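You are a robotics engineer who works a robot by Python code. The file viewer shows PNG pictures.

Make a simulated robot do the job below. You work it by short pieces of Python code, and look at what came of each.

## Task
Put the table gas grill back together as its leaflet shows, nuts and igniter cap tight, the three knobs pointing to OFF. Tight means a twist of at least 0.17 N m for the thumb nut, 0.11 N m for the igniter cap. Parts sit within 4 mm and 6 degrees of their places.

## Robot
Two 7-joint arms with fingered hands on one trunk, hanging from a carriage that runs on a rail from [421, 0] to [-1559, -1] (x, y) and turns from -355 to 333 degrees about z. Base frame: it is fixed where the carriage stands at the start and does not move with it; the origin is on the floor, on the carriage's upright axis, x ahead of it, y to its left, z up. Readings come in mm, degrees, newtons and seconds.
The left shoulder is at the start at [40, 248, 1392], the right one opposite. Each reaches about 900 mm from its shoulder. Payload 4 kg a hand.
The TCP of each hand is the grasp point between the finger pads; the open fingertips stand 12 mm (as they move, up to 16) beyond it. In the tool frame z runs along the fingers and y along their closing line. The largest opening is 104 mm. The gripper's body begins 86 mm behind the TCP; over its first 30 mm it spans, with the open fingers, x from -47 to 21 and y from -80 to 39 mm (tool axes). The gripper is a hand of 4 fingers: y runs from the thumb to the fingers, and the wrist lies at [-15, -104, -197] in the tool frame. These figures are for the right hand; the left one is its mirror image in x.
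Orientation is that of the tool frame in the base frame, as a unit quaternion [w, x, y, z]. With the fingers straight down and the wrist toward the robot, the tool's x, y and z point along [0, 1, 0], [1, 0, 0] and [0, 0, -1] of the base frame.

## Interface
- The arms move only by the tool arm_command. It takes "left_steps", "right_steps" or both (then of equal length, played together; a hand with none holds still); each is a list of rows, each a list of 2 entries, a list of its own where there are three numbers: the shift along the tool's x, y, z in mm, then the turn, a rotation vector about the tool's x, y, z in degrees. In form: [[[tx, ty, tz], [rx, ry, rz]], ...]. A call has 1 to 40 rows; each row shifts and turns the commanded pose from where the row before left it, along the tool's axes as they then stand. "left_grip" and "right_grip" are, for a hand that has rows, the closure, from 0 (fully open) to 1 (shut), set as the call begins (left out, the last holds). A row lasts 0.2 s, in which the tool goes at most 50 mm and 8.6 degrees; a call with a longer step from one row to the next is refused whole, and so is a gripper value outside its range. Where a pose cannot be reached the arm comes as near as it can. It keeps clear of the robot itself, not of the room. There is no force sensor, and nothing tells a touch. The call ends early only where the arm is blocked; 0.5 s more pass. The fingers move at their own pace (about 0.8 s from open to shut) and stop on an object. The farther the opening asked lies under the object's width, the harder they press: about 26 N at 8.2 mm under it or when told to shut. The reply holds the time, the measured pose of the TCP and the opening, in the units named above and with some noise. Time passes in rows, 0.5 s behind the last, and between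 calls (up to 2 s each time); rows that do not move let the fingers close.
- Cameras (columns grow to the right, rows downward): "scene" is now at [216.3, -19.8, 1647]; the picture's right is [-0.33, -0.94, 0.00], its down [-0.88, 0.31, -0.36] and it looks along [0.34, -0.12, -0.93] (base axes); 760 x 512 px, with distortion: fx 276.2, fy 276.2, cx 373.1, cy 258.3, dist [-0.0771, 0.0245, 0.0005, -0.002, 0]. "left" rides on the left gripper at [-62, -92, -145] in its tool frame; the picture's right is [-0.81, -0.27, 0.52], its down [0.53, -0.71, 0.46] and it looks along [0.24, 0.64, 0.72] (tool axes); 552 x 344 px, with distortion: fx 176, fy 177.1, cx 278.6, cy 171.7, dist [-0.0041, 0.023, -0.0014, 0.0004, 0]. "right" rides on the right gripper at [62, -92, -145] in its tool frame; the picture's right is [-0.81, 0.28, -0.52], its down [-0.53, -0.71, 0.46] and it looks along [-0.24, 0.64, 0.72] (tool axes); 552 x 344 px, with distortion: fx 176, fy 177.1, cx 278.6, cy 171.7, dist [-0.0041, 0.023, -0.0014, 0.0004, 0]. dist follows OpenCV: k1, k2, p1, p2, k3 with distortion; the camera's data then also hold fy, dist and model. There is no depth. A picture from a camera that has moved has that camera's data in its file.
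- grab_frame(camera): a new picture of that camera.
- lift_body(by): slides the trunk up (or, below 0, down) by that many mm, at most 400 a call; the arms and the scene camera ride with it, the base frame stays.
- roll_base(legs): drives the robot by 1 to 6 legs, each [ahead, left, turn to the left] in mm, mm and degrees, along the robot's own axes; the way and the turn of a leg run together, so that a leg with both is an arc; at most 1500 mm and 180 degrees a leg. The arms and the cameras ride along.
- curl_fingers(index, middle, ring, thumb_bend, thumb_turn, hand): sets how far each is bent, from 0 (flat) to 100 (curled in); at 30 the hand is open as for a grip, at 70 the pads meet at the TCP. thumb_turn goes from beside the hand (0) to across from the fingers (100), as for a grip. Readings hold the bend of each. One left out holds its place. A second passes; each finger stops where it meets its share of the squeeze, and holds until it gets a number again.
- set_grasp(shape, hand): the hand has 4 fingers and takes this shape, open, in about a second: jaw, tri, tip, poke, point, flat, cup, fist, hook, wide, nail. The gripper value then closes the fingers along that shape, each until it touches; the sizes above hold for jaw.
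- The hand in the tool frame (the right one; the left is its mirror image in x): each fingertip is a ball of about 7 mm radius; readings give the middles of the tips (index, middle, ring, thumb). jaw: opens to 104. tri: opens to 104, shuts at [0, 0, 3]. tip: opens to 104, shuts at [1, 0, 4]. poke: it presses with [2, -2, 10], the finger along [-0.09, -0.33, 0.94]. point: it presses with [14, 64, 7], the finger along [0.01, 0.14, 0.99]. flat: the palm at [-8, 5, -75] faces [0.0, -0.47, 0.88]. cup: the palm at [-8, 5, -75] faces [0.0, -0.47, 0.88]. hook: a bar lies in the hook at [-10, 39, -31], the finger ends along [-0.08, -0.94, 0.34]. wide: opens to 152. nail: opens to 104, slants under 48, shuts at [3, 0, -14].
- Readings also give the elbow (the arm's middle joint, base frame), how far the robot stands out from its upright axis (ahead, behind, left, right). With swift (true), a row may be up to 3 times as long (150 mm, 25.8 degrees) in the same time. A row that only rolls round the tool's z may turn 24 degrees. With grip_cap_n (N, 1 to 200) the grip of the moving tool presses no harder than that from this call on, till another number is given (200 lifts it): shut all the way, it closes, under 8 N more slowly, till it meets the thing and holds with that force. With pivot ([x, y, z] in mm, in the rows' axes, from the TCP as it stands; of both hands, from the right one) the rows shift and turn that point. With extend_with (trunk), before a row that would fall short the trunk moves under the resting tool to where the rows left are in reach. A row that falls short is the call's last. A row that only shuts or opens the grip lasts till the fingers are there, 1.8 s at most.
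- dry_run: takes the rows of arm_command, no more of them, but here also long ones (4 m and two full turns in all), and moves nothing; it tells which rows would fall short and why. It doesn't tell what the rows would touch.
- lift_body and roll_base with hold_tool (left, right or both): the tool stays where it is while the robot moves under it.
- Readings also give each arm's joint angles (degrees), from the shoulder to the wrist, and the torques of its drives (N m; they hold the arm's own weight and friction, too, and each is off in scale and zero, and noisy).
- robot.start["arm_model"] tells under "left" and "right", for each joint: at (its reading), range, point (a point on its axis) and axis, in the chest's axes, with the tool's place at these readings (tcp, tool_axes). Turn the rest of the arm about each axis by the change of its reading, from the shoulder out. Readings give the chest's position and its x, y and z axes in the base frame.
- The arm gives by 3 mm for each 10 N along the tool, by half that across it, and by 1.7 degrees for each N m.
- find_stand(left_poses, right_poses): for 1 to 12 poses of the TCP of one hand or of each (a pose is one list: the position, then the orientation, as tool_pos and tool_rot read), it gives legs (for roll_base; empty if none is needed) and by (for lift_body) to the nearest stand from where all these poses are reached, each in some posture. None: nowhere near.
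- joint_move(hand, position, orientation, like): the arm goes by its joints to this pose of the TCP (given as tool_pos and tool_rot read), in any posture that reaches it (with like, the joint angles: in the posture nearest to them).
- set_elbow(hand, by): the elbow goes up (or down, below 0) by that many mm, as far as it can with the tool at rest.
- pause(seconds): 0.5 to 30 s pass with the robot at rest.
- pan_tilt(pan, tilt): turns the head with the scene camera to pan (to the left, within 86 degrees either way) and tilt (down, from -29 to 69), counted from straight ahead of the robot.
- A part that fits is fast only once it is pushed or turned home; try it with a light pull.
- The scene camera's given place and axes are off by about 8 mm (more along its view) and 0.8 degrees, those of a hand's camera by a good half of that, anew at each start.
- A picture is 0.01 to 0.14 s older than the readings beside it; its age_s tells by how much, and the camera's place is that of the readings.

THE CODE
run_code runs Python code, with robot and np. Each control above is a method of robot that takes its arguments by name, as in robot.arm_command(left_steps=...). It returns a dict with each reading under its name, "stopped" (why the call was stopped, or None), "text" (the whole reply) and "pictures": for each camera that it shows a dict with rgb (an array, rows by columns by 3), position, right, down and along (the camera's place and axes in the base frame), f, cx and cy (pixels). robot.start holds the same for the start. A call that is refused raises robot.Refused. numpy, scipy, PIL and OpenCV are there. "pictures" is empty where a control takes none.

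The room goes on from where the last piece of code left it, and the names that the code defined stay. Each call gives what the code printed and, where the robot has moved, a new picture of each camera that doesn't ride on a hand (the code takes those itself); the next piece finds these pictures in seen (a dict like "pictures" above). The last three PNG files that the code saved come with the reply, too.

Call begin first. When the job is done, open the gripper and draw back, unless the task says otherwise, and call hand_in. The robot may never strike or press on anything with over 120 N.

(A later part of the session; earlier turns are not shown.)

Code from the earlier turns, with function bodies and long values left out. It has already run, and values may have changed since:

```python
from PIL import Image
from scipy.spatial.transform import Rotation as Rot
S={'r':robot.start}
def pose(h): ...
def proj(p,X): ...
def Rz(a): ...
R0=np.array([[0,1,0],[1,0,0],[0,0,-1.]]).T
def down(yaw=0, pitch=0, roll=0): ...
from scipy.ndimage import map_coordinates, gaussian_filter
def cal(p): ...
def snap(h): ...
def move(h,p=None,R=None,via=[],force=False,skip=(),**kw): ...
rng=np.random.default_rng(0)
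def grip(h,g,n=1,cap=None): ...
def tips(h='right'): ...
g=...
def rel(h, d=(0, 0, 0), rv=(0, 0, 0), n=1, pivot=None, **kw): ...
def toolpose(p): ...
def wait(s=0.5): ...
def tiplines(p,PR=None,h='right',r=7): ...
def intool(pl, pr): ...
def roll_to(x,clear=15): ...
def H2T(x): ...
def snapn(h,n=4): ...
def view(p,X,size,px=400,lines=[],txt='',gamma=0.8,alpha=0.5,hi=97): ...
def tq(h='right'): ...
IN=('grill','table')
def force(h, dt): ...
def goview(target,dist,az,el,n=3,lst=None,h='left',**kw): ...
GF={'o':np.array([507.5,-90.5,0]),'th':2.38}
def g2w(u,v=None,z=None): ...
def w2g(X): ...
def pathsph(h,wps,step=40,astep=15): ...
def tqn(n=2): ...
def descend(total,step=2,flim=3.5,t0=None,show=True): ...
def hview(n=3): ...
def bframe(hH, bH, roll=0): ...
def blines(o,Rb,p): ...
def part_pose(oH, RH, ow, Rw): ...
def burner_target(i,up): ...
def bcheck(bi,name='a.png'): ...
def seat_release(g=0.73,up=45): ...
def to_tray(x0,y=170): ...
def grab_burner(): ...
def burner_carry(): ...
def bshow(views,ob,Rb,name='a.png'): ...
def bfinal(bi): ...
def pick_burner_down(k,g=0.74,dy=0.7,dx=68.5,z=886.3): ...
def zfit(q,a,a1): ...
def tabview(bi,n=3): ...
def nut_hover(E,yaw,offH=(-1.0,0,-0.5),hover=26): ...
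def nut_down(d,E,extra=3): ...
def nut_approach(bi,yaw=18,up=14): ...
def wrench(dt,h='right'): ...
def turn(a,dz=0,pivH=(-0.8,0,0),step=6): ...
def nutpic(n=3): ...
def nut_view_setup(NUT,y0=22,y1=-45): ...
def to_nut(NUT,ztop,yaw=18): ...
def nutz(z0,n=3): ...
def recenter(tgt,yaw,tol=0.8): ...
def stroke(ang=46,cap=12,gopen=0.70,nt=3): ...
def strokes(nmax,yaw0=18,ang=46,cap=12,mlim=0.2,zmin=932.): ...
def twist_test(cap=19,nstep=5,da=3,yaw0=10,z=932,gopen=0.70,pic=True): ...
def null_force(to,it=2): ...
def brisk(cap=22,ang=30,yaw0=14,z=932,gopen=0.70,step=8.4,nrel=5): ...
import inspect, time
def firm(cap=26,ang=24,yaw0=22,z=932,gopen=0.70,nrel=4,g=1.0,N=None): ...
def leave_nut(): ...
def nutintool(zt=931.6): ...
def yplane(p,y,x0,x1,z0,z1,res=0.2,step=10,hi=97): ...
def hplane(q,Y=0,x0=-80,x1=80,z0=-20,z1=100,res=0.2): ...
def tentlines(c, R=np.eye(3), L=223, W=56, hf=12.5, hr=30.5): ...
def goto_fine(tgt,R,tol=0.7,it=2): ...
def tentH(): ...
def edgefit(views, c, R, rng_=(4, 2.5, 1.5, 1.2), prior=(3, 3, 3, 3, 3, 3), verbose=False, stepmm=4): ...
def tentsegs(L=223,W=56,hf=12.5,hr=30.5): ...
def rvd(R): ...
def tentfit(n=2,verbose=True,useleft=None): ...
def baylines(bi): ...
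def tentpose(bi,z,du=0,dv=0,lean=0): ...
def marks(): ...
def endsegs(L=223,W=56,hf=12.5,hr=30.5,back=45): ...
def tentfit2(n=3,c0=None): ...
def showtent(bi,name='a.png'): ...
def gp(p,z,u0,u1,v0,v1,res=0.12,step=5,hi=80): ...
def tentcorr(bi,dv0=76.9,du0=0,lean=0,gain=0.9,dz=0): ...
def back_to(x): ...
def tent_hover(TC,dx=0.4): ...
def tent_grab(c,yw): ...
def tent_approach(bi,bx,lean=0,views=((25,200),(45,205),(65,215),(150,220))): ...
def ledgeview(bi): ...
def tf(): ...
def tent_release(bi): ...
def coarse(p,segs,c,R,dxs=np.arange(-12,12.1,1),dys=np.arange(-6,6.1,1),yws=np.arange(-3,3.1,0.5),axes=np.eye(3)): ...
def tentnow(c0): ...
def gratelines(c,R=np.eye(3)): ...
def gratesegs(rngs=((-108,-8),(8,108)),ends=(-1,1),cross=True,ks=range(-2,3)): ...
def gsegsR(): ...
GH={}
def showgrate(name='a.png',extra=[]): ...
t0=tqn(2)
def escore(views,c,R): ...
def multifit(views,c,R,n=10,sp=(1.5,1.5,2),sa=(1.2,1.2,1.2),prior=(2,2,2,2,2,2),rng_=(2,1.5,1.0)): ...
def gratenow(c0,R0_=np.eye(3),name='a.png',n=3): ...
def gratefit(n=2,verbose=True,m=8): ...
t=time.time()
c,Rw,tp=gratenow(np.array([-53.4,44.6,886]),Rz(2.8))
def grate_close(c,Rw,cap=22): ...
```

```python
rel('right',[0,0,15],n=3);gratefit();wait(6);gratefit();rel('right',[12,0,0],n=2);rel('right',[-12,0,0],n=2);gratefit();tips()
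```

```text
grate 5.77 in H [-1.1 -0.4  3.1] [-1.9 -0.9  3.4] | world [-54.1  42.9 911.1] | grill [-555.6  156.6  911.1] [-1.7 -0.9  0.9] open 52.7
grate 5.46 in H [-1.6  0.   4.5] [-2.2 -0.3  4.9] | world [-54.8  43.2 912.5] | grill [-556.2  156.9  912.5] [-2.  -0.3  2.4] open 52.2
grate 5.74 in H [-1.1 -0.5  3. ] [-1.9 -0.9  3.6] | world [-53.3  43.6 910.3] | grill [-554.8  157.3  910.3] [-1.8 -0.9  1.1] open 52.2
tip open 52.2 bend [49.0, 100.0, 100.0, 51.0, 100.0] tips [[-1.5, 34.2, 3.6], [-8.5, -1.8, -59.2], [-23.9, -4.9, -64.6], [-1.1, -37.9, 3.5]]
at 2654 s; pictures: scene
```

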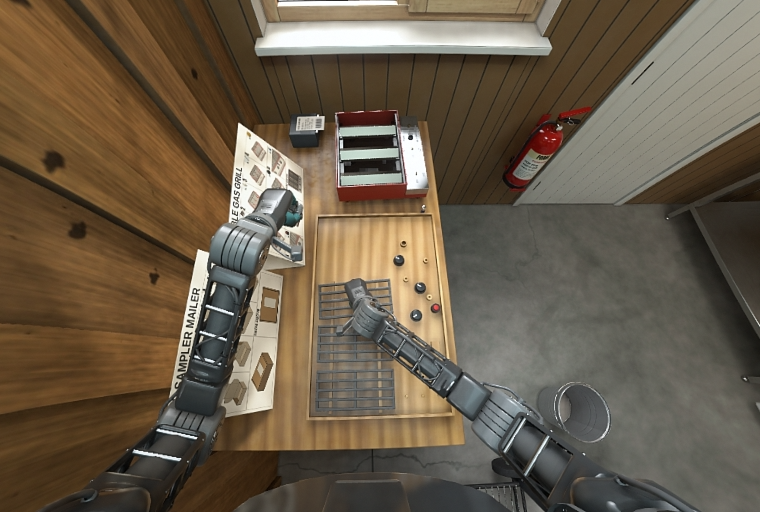

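```python
def gratepose(u,v,z): return part_pose(GH['c'],GH['R'],g2w(u,v,z),Rz(GF['th']))
def gsegsL(): return gratesegs(((45,108),),ends=(1,),cross=False)
def rimlines():
    o=[(np.array([g2w(u,v,980.5) for u,v in((-174.5,-43),(174.5,-43),(174.5,199),(-174.5,199),(-174.5,-43))]),(255,255,0))]
    o=[(np.vstack([np.linspace(a,b,12) for a,b in zip(o[0][0][:-1],o[0][0][1:])]),(255,255,0))]
    return o
def gratefit2(n=3,m=6):
    wait();pr=cal(snapn('right',n));pl=cal(snapn('left',n));qr,ql=intool(pr,pr),intool(pl,pr)
    s,c,Rp=multifit([(qr,gsegsR()),(ql,gsegsL())],GH['c'],GH['R'],n=m,sp=(1,1,1),sa=(.7,.7,.9));GH['c'],GH['R'],GH['pr'],GH['pl']=c,Rp,pr,pl
    P,Rm=toolpose(pr);A=Rm@R0.T;GH['cw'],GH['Rw']=P+A@c,A@Rp
    print('grate %.2f in H'%s,c,rvd(Rz(19)@Rp),'| grill',w2g(GH['cw']),rvd(Rz(-GF['th'])@GH['Rw']),'open',S['r']['right_opening'])
def showgrate2():
    g=w2g(GH['cw']);u=round(g[0]/5)*5;ln=gratelines(GH['cw'],GH['Rw'])+rimlines()
    Image.fromarray(view(GH['pr'],GH['cw']+[0,10,0],(330,240),900,ln)).save('a.png')
    Image.fromarray(np.vstack([gp(GH['pl'],980.5,u-75,u+75,170,210,hi=90),gp(GH['pl'],float(g[2]),u-75,u+75,170,210,hi=90)])).save('b.png')
def grate_approach(u,bx,views):
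    P,R=pose('right');p1,R1=gratepose(0,78,1040);move('right',[P[0]+5,p1[1],p1[2]],R1,via=[(np.array([P[0],P[1]-10,980]),R)],skip=('table',),step=20,quiet=True);gratefit()
    if bx>110:
        roll_to(110);P,Ra=pose('left');move('left',[590,170,1200],Ra,quiet=True)
    roll_to(bx);gratefit();pT,RT=gratepose(u,77.5,1010);move('right',pT,RT,skip=('grill',),step=20,quiet=True)
    so=pathsph('right',[gratepose(u,77.5,970)]);so=np.vstack([so]+[np.r_[g2w(u+du,v,z),25][None] for v in(100,140,180) for z in(975,1010) for du in(-35,0,35)])
    for az,dist in views:
        p=goview(g2w(u,175,985),dist,az,68,so=so,daz=20,delv=8,tries=3000,pix=((385,430),(140,200)))
        if p is not None: break
    print('cam',w2g(p['position']))
    pT,RT=gratepose(u,77.5,996);move('right',pT,RT,skip=IN,step=10,quiet=True);goto_fine(pT,RT);gratefit2();showgrate2()
grate_approach(111,185,((150,215),(130,215),(60,210),(100,220)))
```

```text
grate 6.14 in H [-1.1 -0.5  2.7] [-2.2 -1.1  3.6] | world [ -48.3  -13.1 1041.3] | grill [-552.1  100.4 1041.3] [-0.4  0.2  0.5] open 52.1
chest [112.4, -0.2, 1539.1]
chest [183.1, 1.4, 1539.1]
grate 5.14 in H [-0.4 -1.5  2.6] [-2.9 -0.8  4.9] | world [ 595.5  -13.2 1039.8] | grill [  91.2   73.6 1039.8] [-1.   0.5  1.7] open 51.9
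cam [  29.6  236.8 1174.9]
grate 4.97 in H [-0.7 -0.6  2.3] [-2.4 -0.7  4.1] | grill [110.3  79.  995.4] [ 0.5  0.3 -1. ] open 52.2
at 2670 s; pictures: scene, a.png, b.png
```

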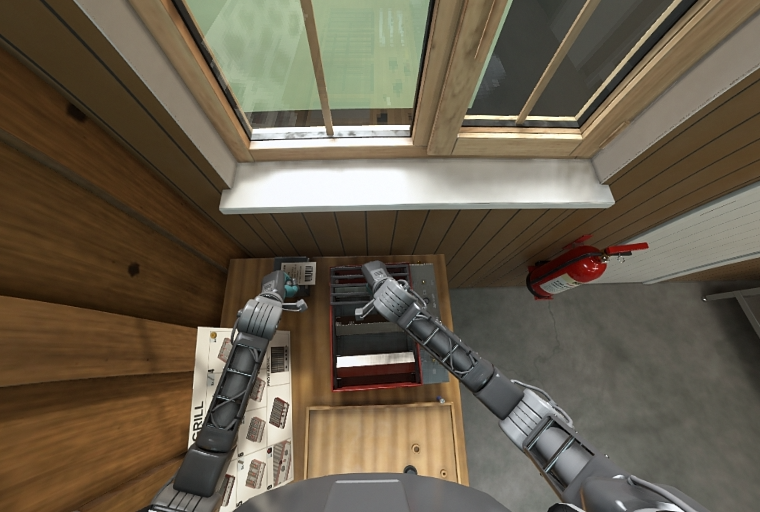

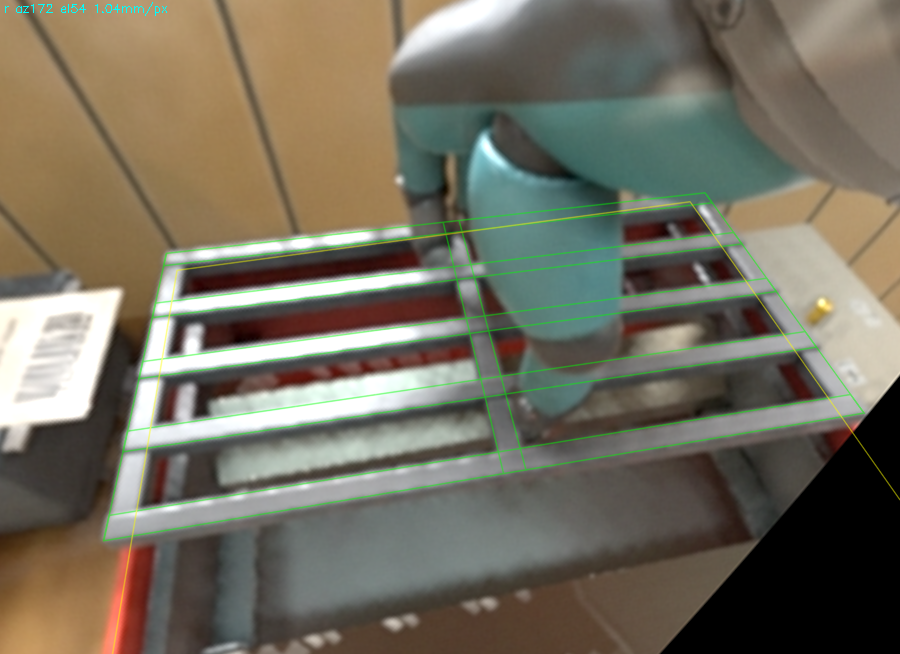

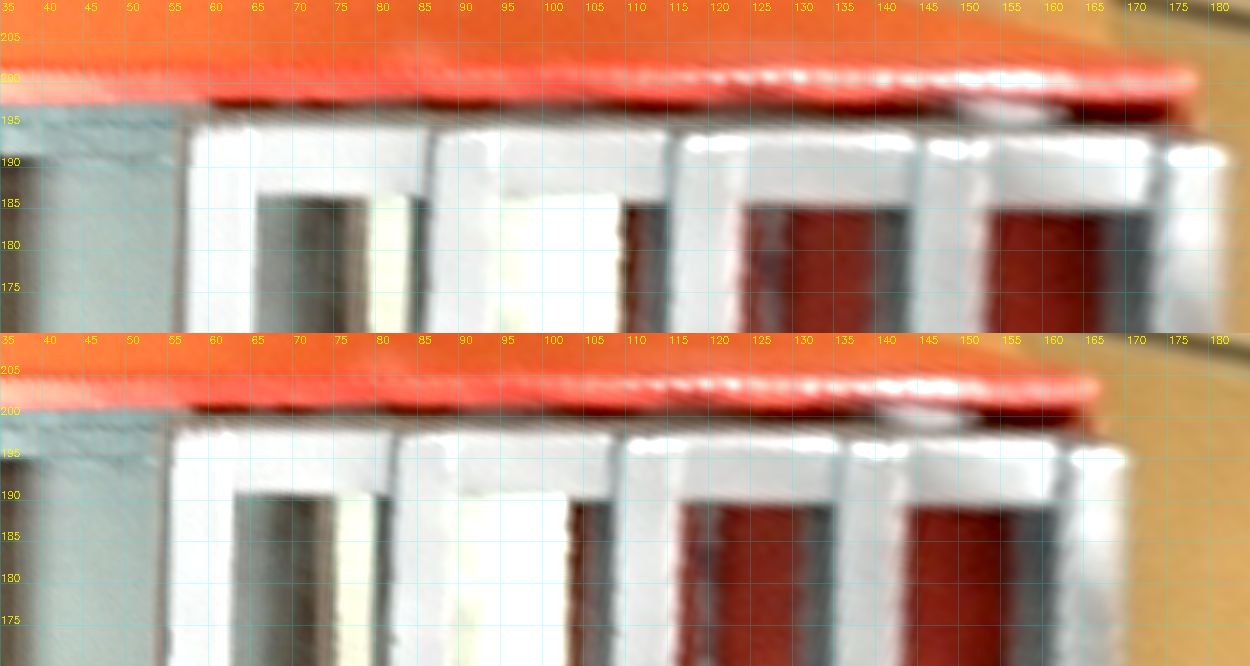

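```python
def gratecorr(u,v,dz=0,gain=0.9):
    ow=g2w(u,v,0);ow[2]=GH['cw'][2];d=(ow-GH['cw'])*gain;rv=rvd(Rz(GF['th'])@GH['Rw'].T)*gain;print('corr',d,rv);assert np.linalg.norm(d)<7 and np.linalg.norm(rv)<6
    rel('right',d+[0,0,dz],rv=rv,pivot=H2T(GH['c']))
gratecorr(111.5,76.7,dz=-4);gratefit2();gratecorr(111.5,76.7,dz=-1.5);t0=tqn(3);dn,F=descend(8,2,3,t0);gratefit2();showgrate2()
```

```text
corr [ 1.1 -2.   0. ] [-0.4 -0.3  0.9]
grate 4.76 in H [-1.1 -0.9  2.6] [-2.6 -0.4  4.4] | grill [111.7  75.4 992.1] [-0.3 -0.1  0.2] open 52.2
corr [-0.3  1.2  0. ] [ 0.2  0.1 -0.2]
2:z986.3 F[ 0.2 -0.  -0.1] | 4:z984.4 F[ 0.7  0.4 -0.5] | 6:z982.9 F[-1.2 -0.8  1.6] | 8:z979.7 F[ 0.8  0.8 -0.5]
grate 5.00 in H [-1.2 -0.4  2.4] [-3.1 -0.6  4.2] | grill [111.8  78.5 983.6] [-0.7 -0.2  0.2] open 52.2
at 2676 s; pictures: scene, a.png, b.png
```

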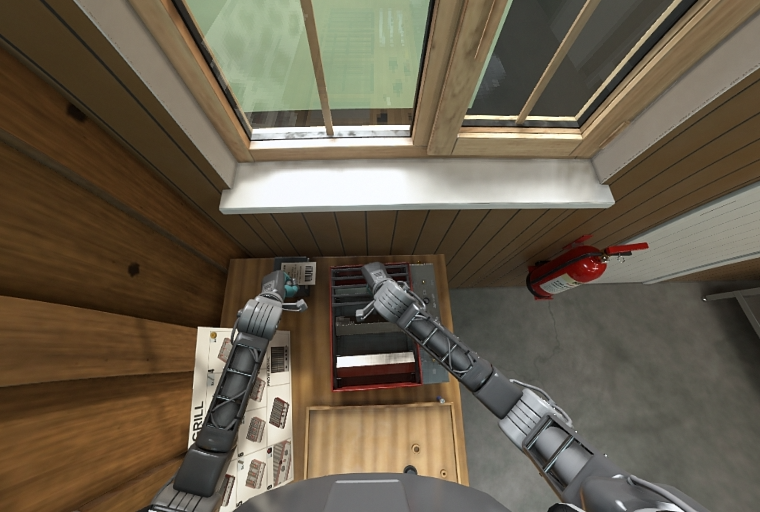

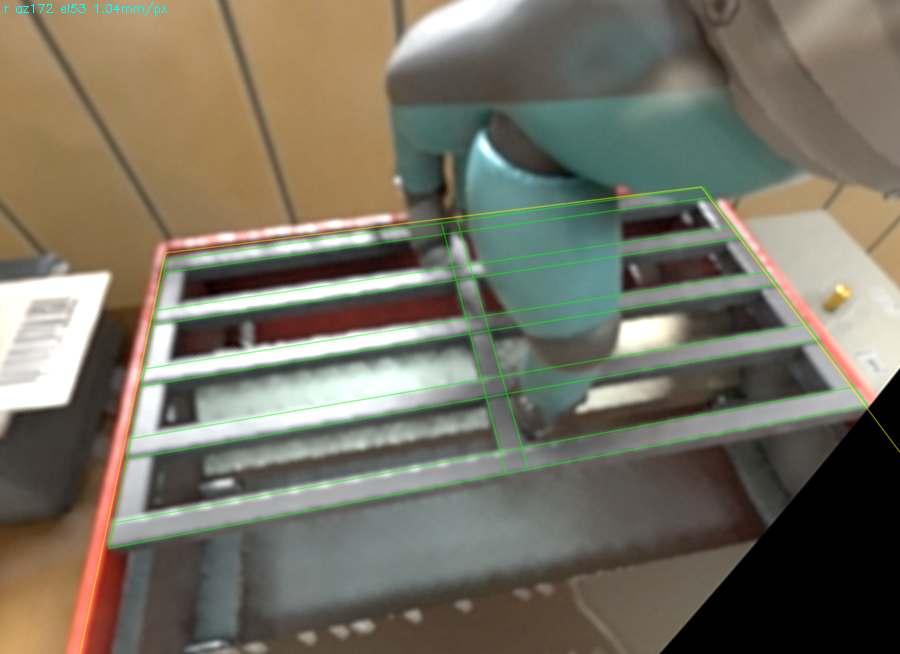

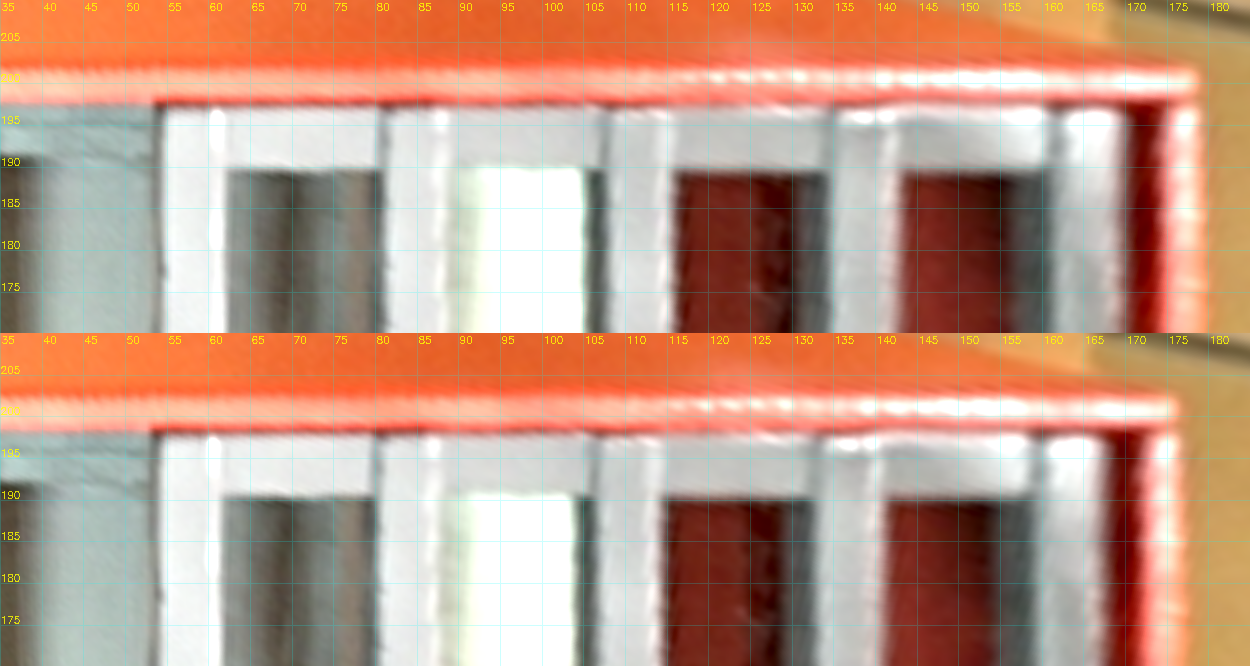

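```python
gratecorr(115.8,76.8,dz=-3);gratefit2();gratecorr(116.0,76.8,dz=-1,gain=0.7);t0=tqn(3);dn,F=descend(10,1.5,3.5,t0);gratefit2();showgrate2()
```

```text
corr [ 3.7 -1.4  0. ] [ 0.6  0.2 -0.2]
grate 4.88 in H [-1.1 -0.2  2.4] [-3.3 -0.5  4.3] | grill [115.8  76.6 979.6] [-0.5  0.5 -0.3] open 52.2
corr [0.1 0.1 0. ] [ 0.4 -0.4  0.2]
2:z975.2 F[-0.5 -0.5  0.2] | 3:z973.8 F[ 0.4  0.5 -0.5] | 4:z973.7 F[-0.  -0.5  1.8] | 6:z973.4 F[-0.5 -0.6  5.5]
grate 4.99 in H [-1.1 -0.2  3. ] [-3.5 -0.6  4.2] | grill [115.4  76.8 976.1] [ 0.  -0.1 -0.4] open 51.8
at 2681 s; pictures: scene, a.png, b.png
```

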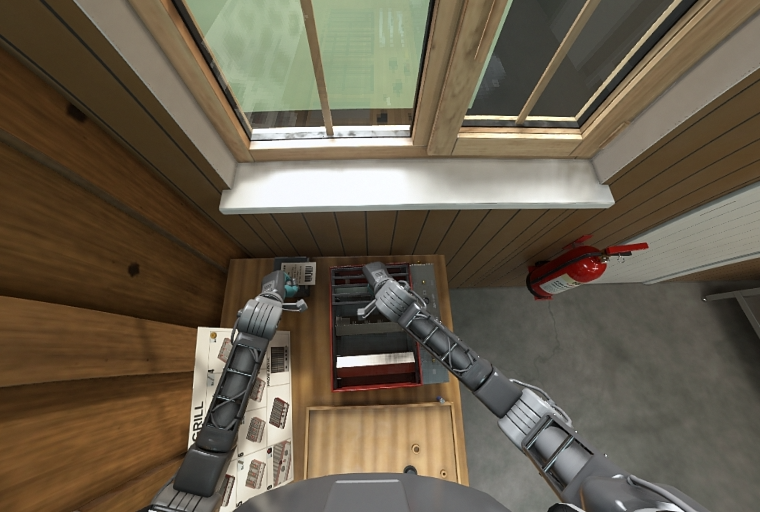

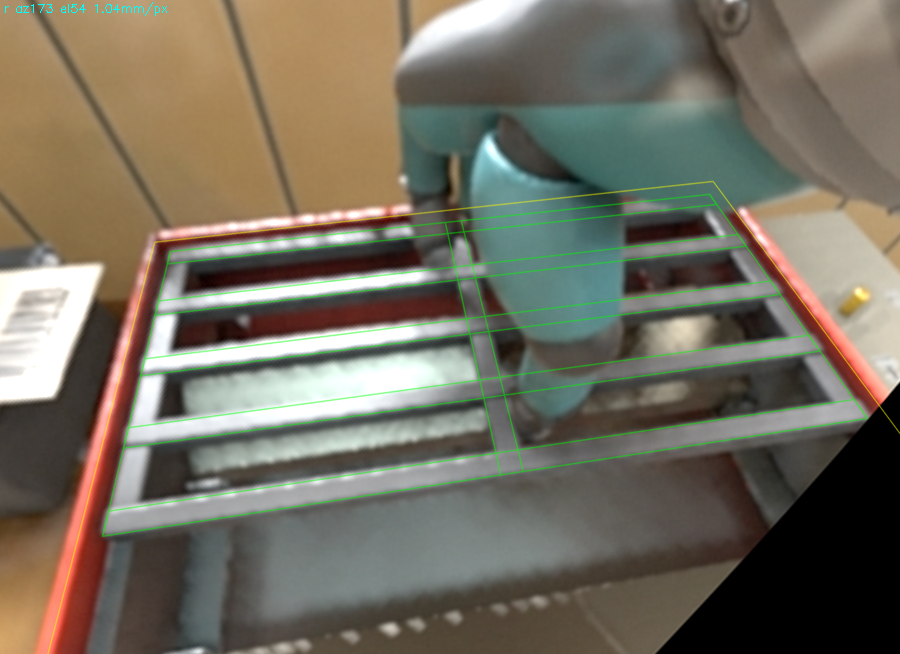

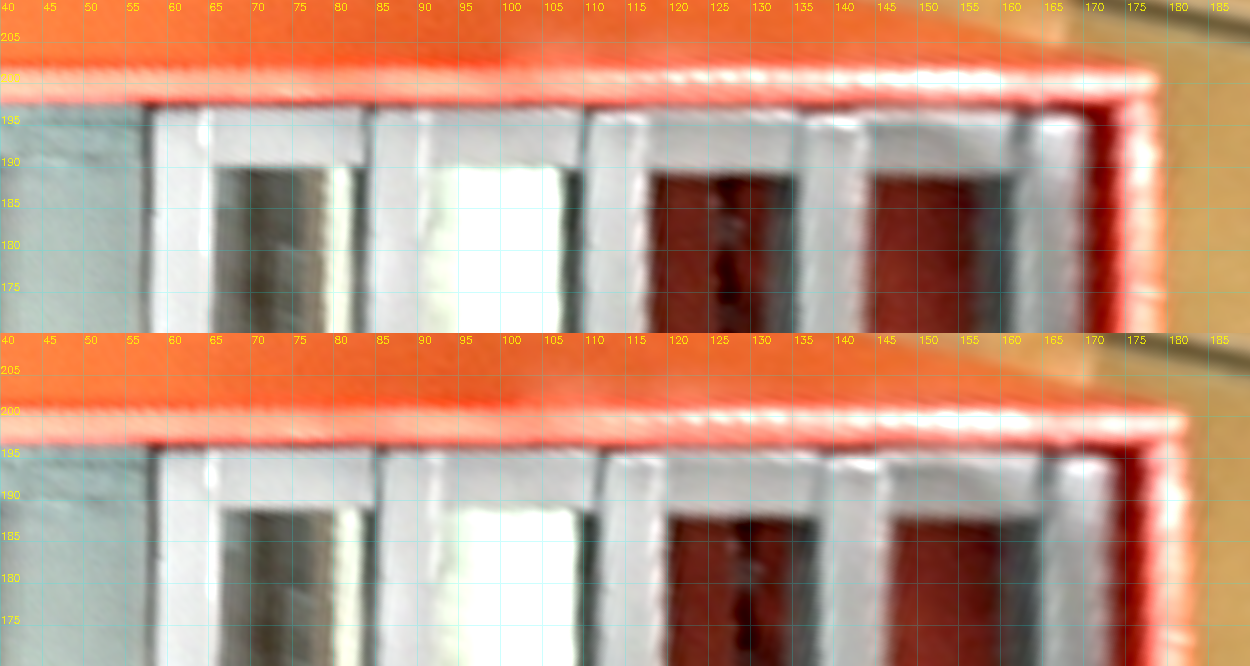

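```python
def grate_release():
    rel('right',[0,0,0.6]);grip('right',0.395,n=3);rel('right',[0,0,2.5]);grip('right',0.36,n=2);t0=tqn(2);rel('right',[0,0,6],n=3);F=force('right',tq()-t0);print(F)
    rel('right',[0,0,22],n=3);wait()
    pr=cal(snapn('right',3));pl=cal(snapn('left',3));GH['pr'],GH['pl']=pr,pl
    s,c,Rw=multifit([(pr,gsegsR()),(pl,gsegsL())],GH['cw'],GH['Rw'],n=8);GH['cw'],GH['Rw']=c,Rw;print(s,w2g(c),rvd(Rz(-GF['th'])@Rw));showgrate2()
grate_release()
```

```text
[ 1.8  1.1 -2.8]
5.029765092890687 [115.4  77.8 976.9] [-0.2 -0.3 -0.3]
at 2688 s; pictures: scene, a.png, b.png
```

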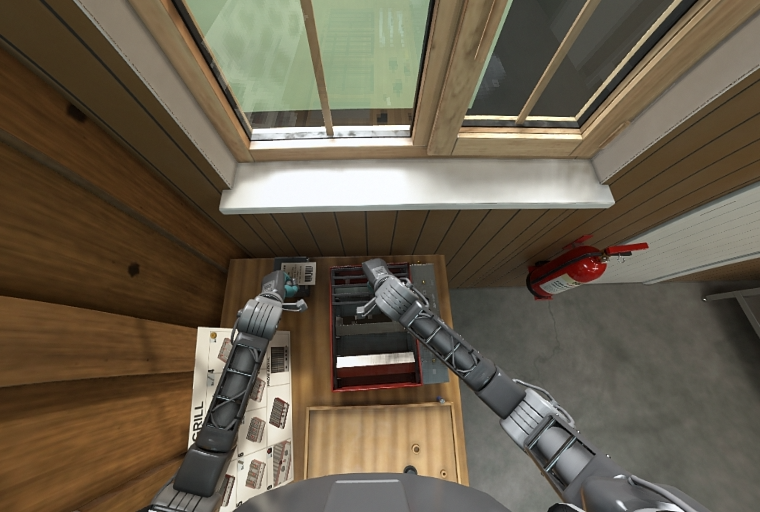

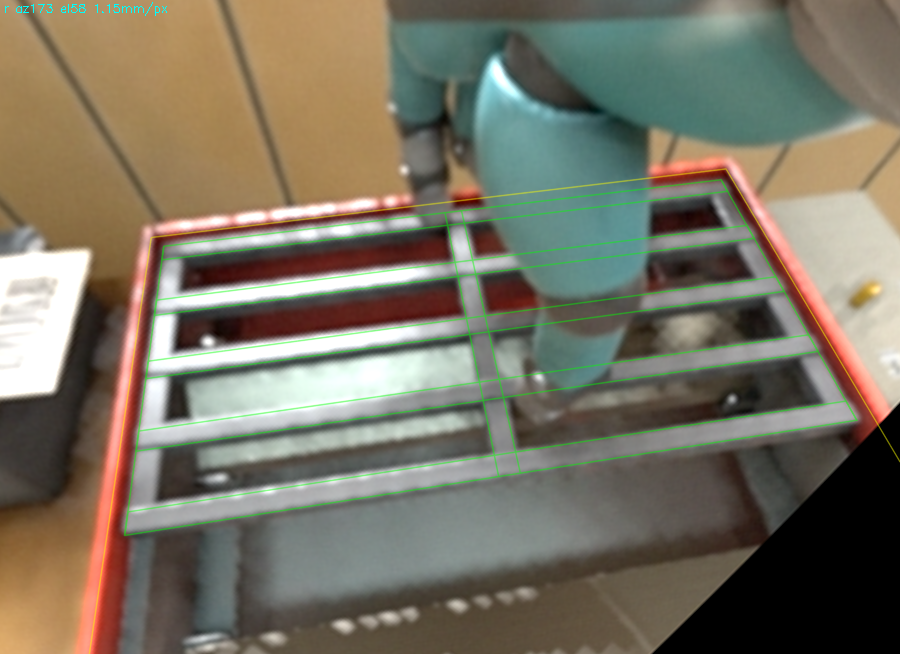

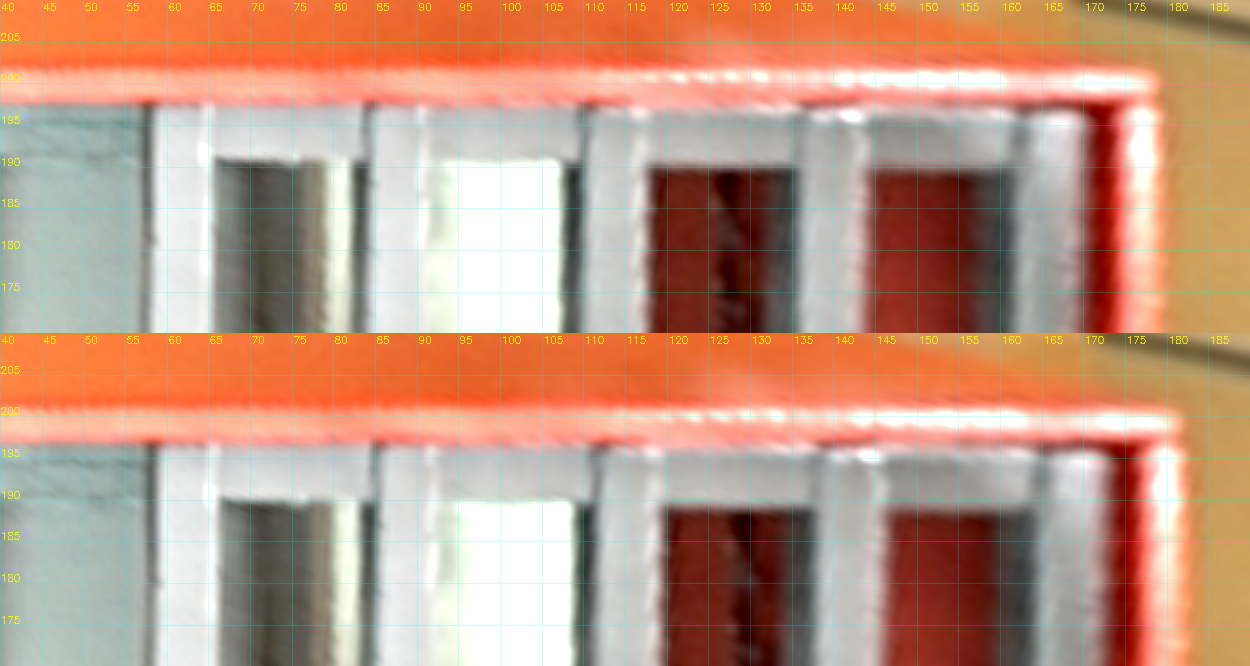

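```python
def grate_hover(c0):
    R=down(17);move('right',[c0[0],c0[1],960],R,skip=('table',),quiet=True);move('right',[c0[0],c0[1],912],R,skip=('table',),step=15,quiet=True);wait()
    pr=cal(snapn('right',2));c,Rw=coarse(pr,gsegsR(),np.array(c0,float),np.eye(3),dxs=np.arange(-8,8.1,1),dys=np.arange(-6,6.1,1.5),yws=np.arange(-2,2.1,1))
    c,Rw,tp=gratenow(c,Rw);ang=np.degrees(np.arctan2(*(tp[0]-tp[1])[1::-1]))
    rel('right',-Rw@np.r_[tp.mean(0)[:2],0]+[0,0,-12],rv=[0,0,17.3-ang],n=2);return gratenow(c,Rw)
P,R=pose('right');move('right',P+[0,0,60],R,skip=IN,quiet=True)
P,Ra=pose('left');move('left',P+[-40,-20,max(0,1095-P[2])],Ra,quiet=True);roll_to(90);back_to(-595);grip('right',0.365,cap=6,n=3)
c,Rw,tp=grate_hover([-188.5,45,886])
```

```text
chest [91.5, 0.8, 1538.9]
left t 2694.7 pos [ 630.7  169.5 1220.6] yaw -4.8 z [0.259, -0.021, -0.966] open 0.0 q [5.3, 16.5, -16.4, 121.7, 2.0, -71.7, 19.9] elb [191.0, 329.1, 1227.3]
chest [-599.7, -0.5, 1539.7]
grate 5.46 [-189.7   44.6  886.5] [ 0.2 -0.2  0.1] tips in grate [[39.7, 13.1, 23.1], [-37.8, -10.5, 23.5]]
grate 5.54 [-189.7   44.5  886.2] [ 0.3 -0.2  0.2] tips in grate [[39.3, 12.5, 11.2], [-38.0, -11.6, 11.7]]
at 2705 s; pictures: scene, a.png
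```

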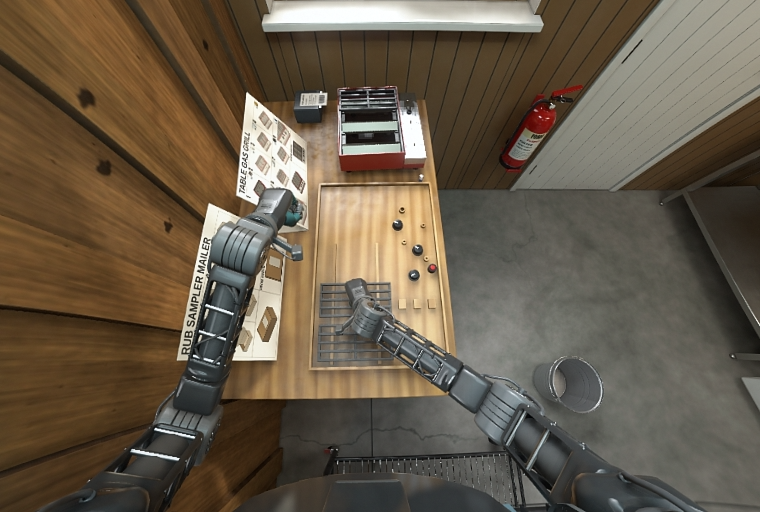

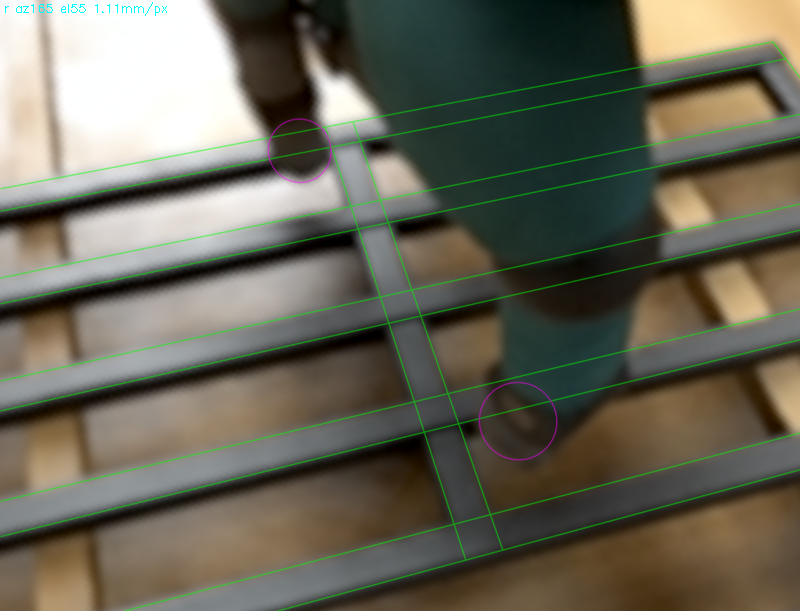

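```python
def grate_down(c,Rw,tp):
    rel('right',-Rw@np.r_[tp.mean(0)[:2]+[0.2,0],0]+[0,0,-2]);t0=tqn(3);dn,F=descend(tp[:,2].mean()-2+3.2,2.5,4,t0);c,Rw,tp=gratenow(c,Rw)
    rel('right',-Rw@np.r_[0,tp.mean(0)[1],0]*0.8);grip('right',0.40,n=3);t0=tqn(2);dn,F=descend(max(0,tp[:,2].mean()+7.4),1.2,4.5,t0);tips();return gratenow(c,Rw)
c,Rw,tp=grate_down(c,Rw,tp)
```

```text
2:z895.2 F[-0.6 -0.4  0.6] | 5:z893.5 F[ 0.2 -0.2 -0.9] | 8:z890.8 F[-0.4 -0.4 -0.1] | 10:z889.1 F[ 1.5  0.7 -1.8] | 12:z885.5 F[-0.7 -0.6  0.7] | 13:z885.6 F[ 0.2  0.1 -0.2]
grate 5.44 [-190.1   44.5  886.4] [ 0.3 -0.3  0.2] tips in grate [[38.1, 12.6, -3.6], [-39.2, -11.5, -3.1]]
1:z885.2 F[-0.  -0.5  2.1] | 2:z884.4 F[ 0.4 -0.1  0.6] | 4:z883.2 F[-0.5 -0.6  1.7] | 4:z883.1 F[ 0.3 -0.2  1.6]
tip open 62.2 bend [45.0, 94.0, 96.0, 46.0, 100.0] tips [[0.3, 38.0, 3.9], [-8.9, -3.3, -48.0], [-24.8, -7.6, -56.8], [-0.5, -39.7, 3.0]]
grate 5.50 [-189.2   44.3  886.2] [ 0.2 -0.3  0.2] tips in grate [[35.8, 11.6, -7.3], [-38.2, -12.2, -6.3]]
at 2715 s; pictures: scene, a.png
```

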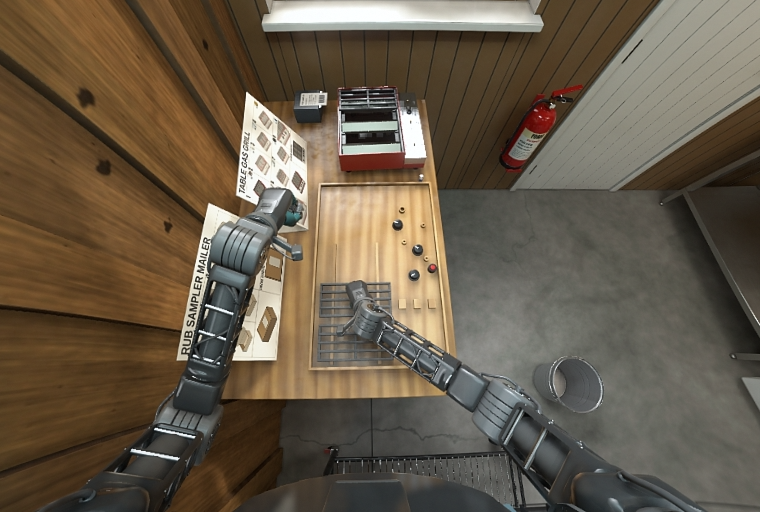

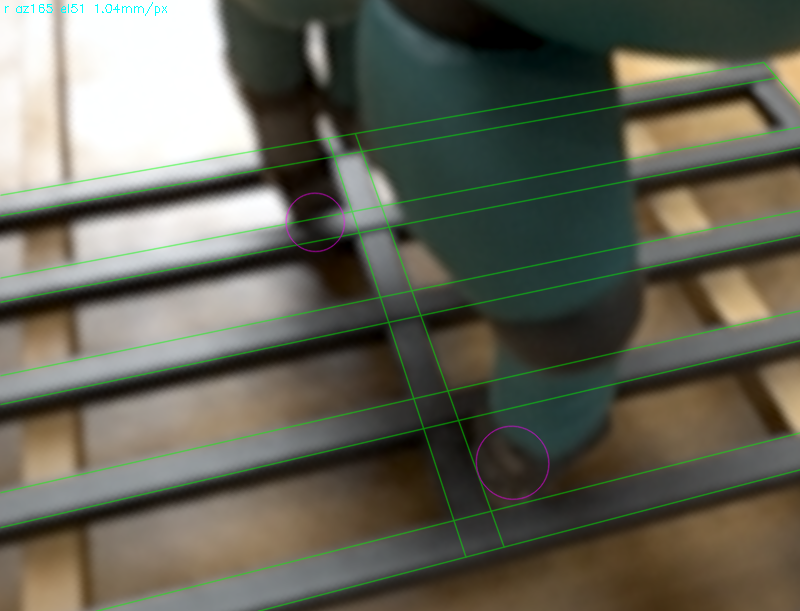

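```python
rel('right',[0,0.2,-0.4],rv=[0,0,-2.0]);grate_close(c,Rw)
```

```text
tip open 54.5 bend [47.0, 100.0, 100.0, 50.0, 100.0] tips [[-0.8, 35.6, 4.0], [-9.1, -1.5, -58.1], [-24.6, -4.7, -66.0], [0.0, -36.3, 2.6]]
grate 5.47 in H [ 0.4 -0.3  4.5] [ 0.1 -0.1  3.7] | world [-189.6   44.4  885.6] | grill [-690.9  163.7  885.6] [ 0.2 -0.3 -2.1] open 54.5
grate 5.42 in H [0.5 0.1 3.7] [-0.4 -0.2  3.4] | world [-189.6   45.2  894. ] | grill [-690.9  164.6  894. ] [-0.3 -0.3 -2.5] open 54.0
grate 5.44 in H [0.4 0.2 3.7] [-0.3 -0.2  3.4] | world [-189.7   45.2  893.9] | grill [-690.9  164.6  893.9] [-0.2 -0.3 -2.5] open 54.0
tip open 54.0 bend [47.0, 100.0, 100.0, 51.0, 100.0] tips [[-0.8, 35.6, 4.0], [-9.1, -1.5, -58.1], [-24.6, -4.7, -66.0], [1.3, -36.2, 3.3]]
at 2724 s; pictures: scene, a.png
```

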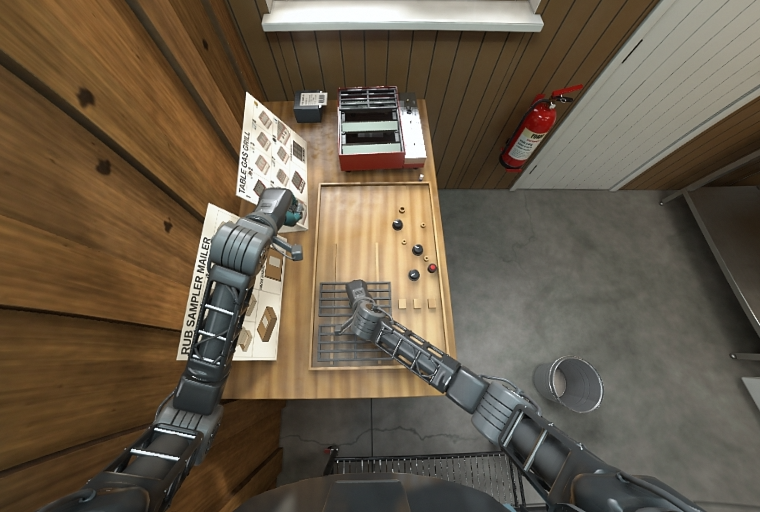

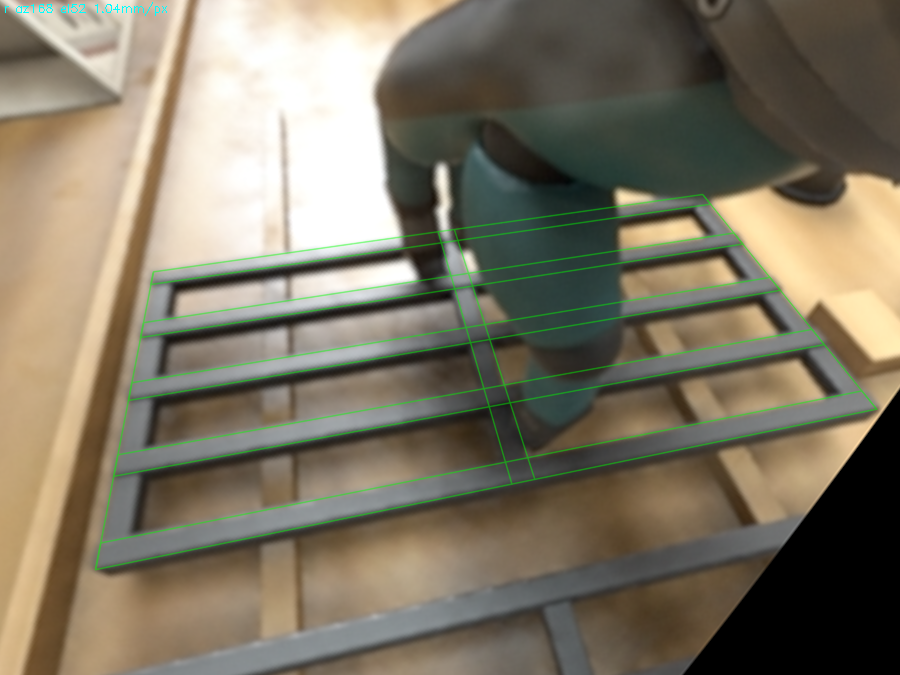

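```python
rel('right',[0,0,20],n=3);grate_approach(-111,-30,((30,205),(50,210),(70,220),(130,220)))
```

```text
grate 6.24 in H [0.8 0.7 3.2] [-0.7 -0.5  3.2] | world [-184.8  -11.7 1038.9] | grill [-688.5  107.5 1038.9] [-0.5  0.1 -0.3] open 53.9
chest [-32.0, 0.3, 1538.7]
grate 5.38 in H [ 1.4 -0.3  3.1] [-1.4 -0.4  4.3] | world [ 381.9  -13.7 1038. ] | grill [-122.3   82.  1038. ] [-1.1  0.2  0.8] open 53.1
cam [ -47.2  237.9 1168.9]
grate 5.31 in H [1.3 0.6 3.1] [-1.1  0.1  3.6] | grill [-111.4   78.8  995.5] [ 0.1  0.8 -0.5] open 52.0
at 2740 s; pictures: scene, a.png, b.png
```

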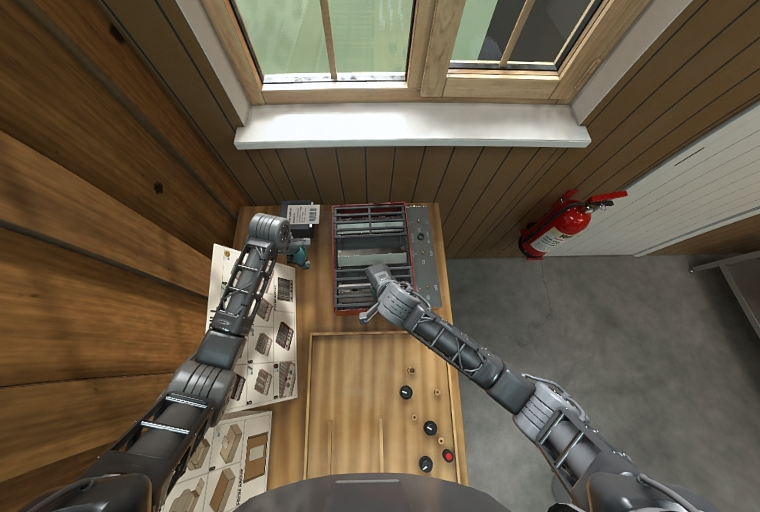

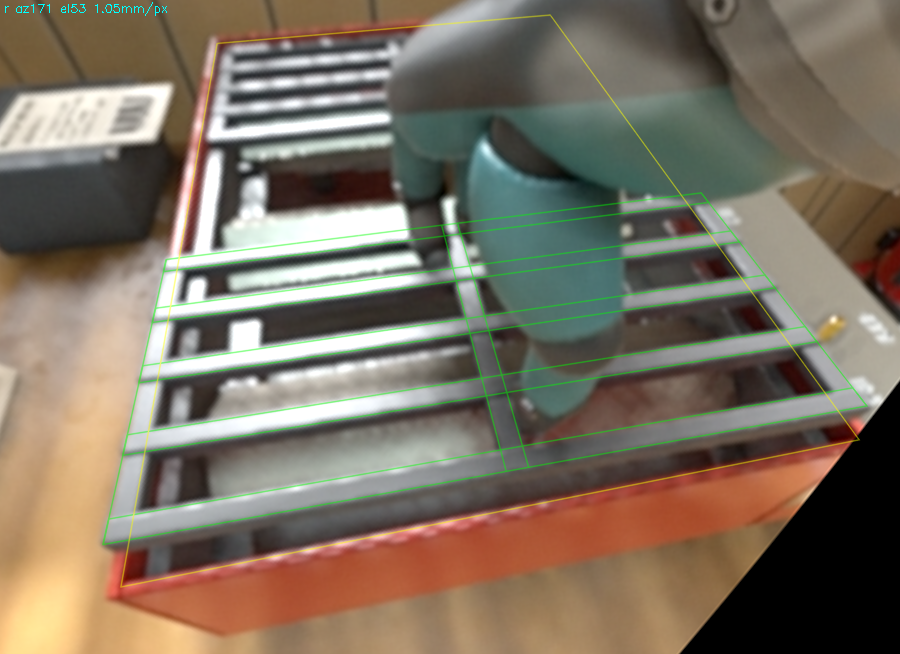

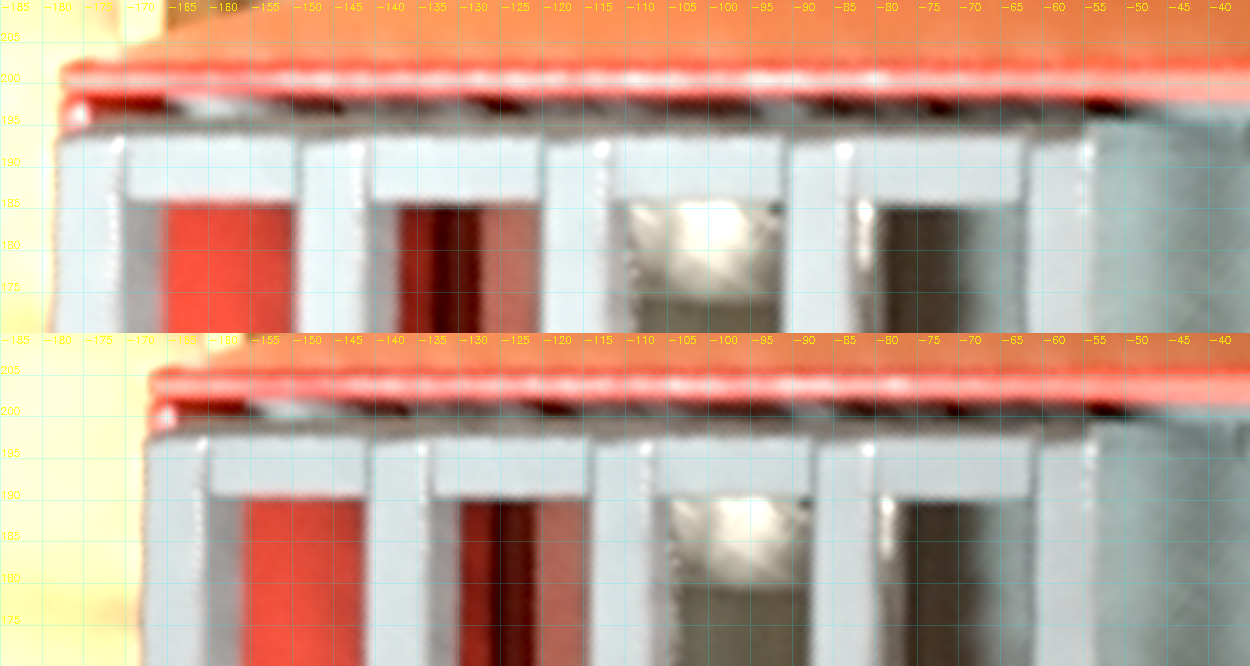

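```python
gratecorr(-112,76.8,dz=-4);gratefit2();gratecorr(-112,76.8,dz=-1.5,gain=0.6);t0=tqn(3);dn,F=descend(7,2,3,t0);gratefit2()
g=w2g(GH['cw']);assert g[2]<985.5 and abs(rvd(Rz(-GF['th'])@GH['Rw'])).max()<1.6
gratecorr(-116.3,76.8,dz=-3);gratefit2();gratecorr(-116.3,76.8,dz=-1,gain=0.6);t0=tqn(3);dn,F=descend(8,1.3,3.5,t0);gratefit2();showgrate2()
```

```text
corr [-0.5 -1.8  0. ] [-0.  -0.8  0.4]
grate 5.17 in H [1.2 2.  3.9] [-1.   0.4  3.4] | grill [-111.9   77.5  991.7] [ 0.2  0.4 -0.1] open 52.0
corr [-0.1 -0.4  0. ] [-0.1 -0.3  0.1]
2:z985.4 F[ 0.7  0.4 -0.5] | 4:z982.8 F[-0.4 -0.4  2. ] | 6:z981.0 F[0.5 0.8 2.3] | 7:z982.2 F[0.7 0.  3.6]
grate 3.96 in H [3.1 1.7 5.9] [-2.6  1.5  3.9] | grill [-109.5   77.7  988.5] [-1.6  1.6  0.2] open 47.9
Traceback (most recent call last):
  File "code249", line 2, in <module>
    g=w2g(GH['cw']);assert g[2]<985.5 and abs(rvd(Rz(-GF['th'])@GH['Rw'])).max()<1.6
                           ^^^^^^^^^^^^^^^^^^^^^^^^^^^^^^^^^^^^^^^^^^^^^^^^^^^^^^^^^
AssertionError
at 2746 s; pictures: scene
```

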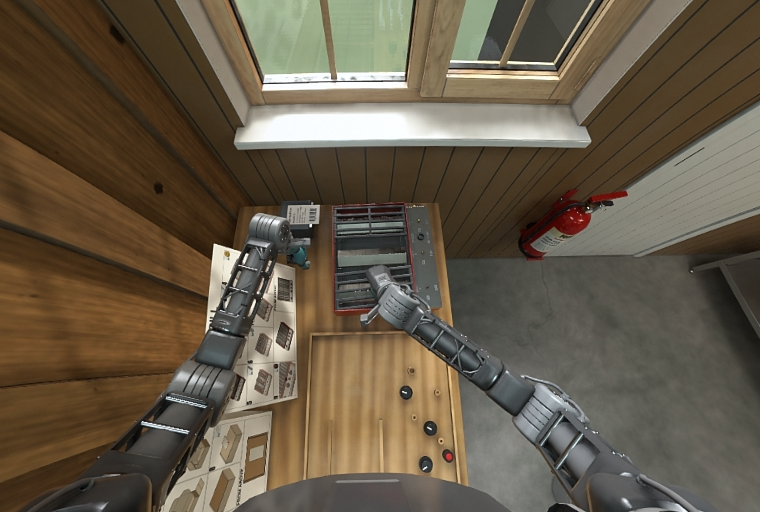

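```python
tips();gratefit2(m=16);showgrate2()
Image.fromarray(view(GH['pl'],g2w(-112,150,985),(200,150),900,[],hi=95)).save('c.png')
```

```text
tip open 47.9 bend [49.0, 100.0, 100.0, 55.0, 100.0] tips [[0.1, 34.3, 4.0], [-9.1, -1.5, -58.1], [-24.6, -4.7, -66.0], [1.4, -32.4, 3.1]]
grate 4.32 in H [2.1 3.2 5.6] [-3.3  1.2  4.8] | grill [-110.8   79.   988.2] [-2.2  1.3  1. ] open 47.9
at 2746 s; pictures: scene, a.png, b.png, c.png
```

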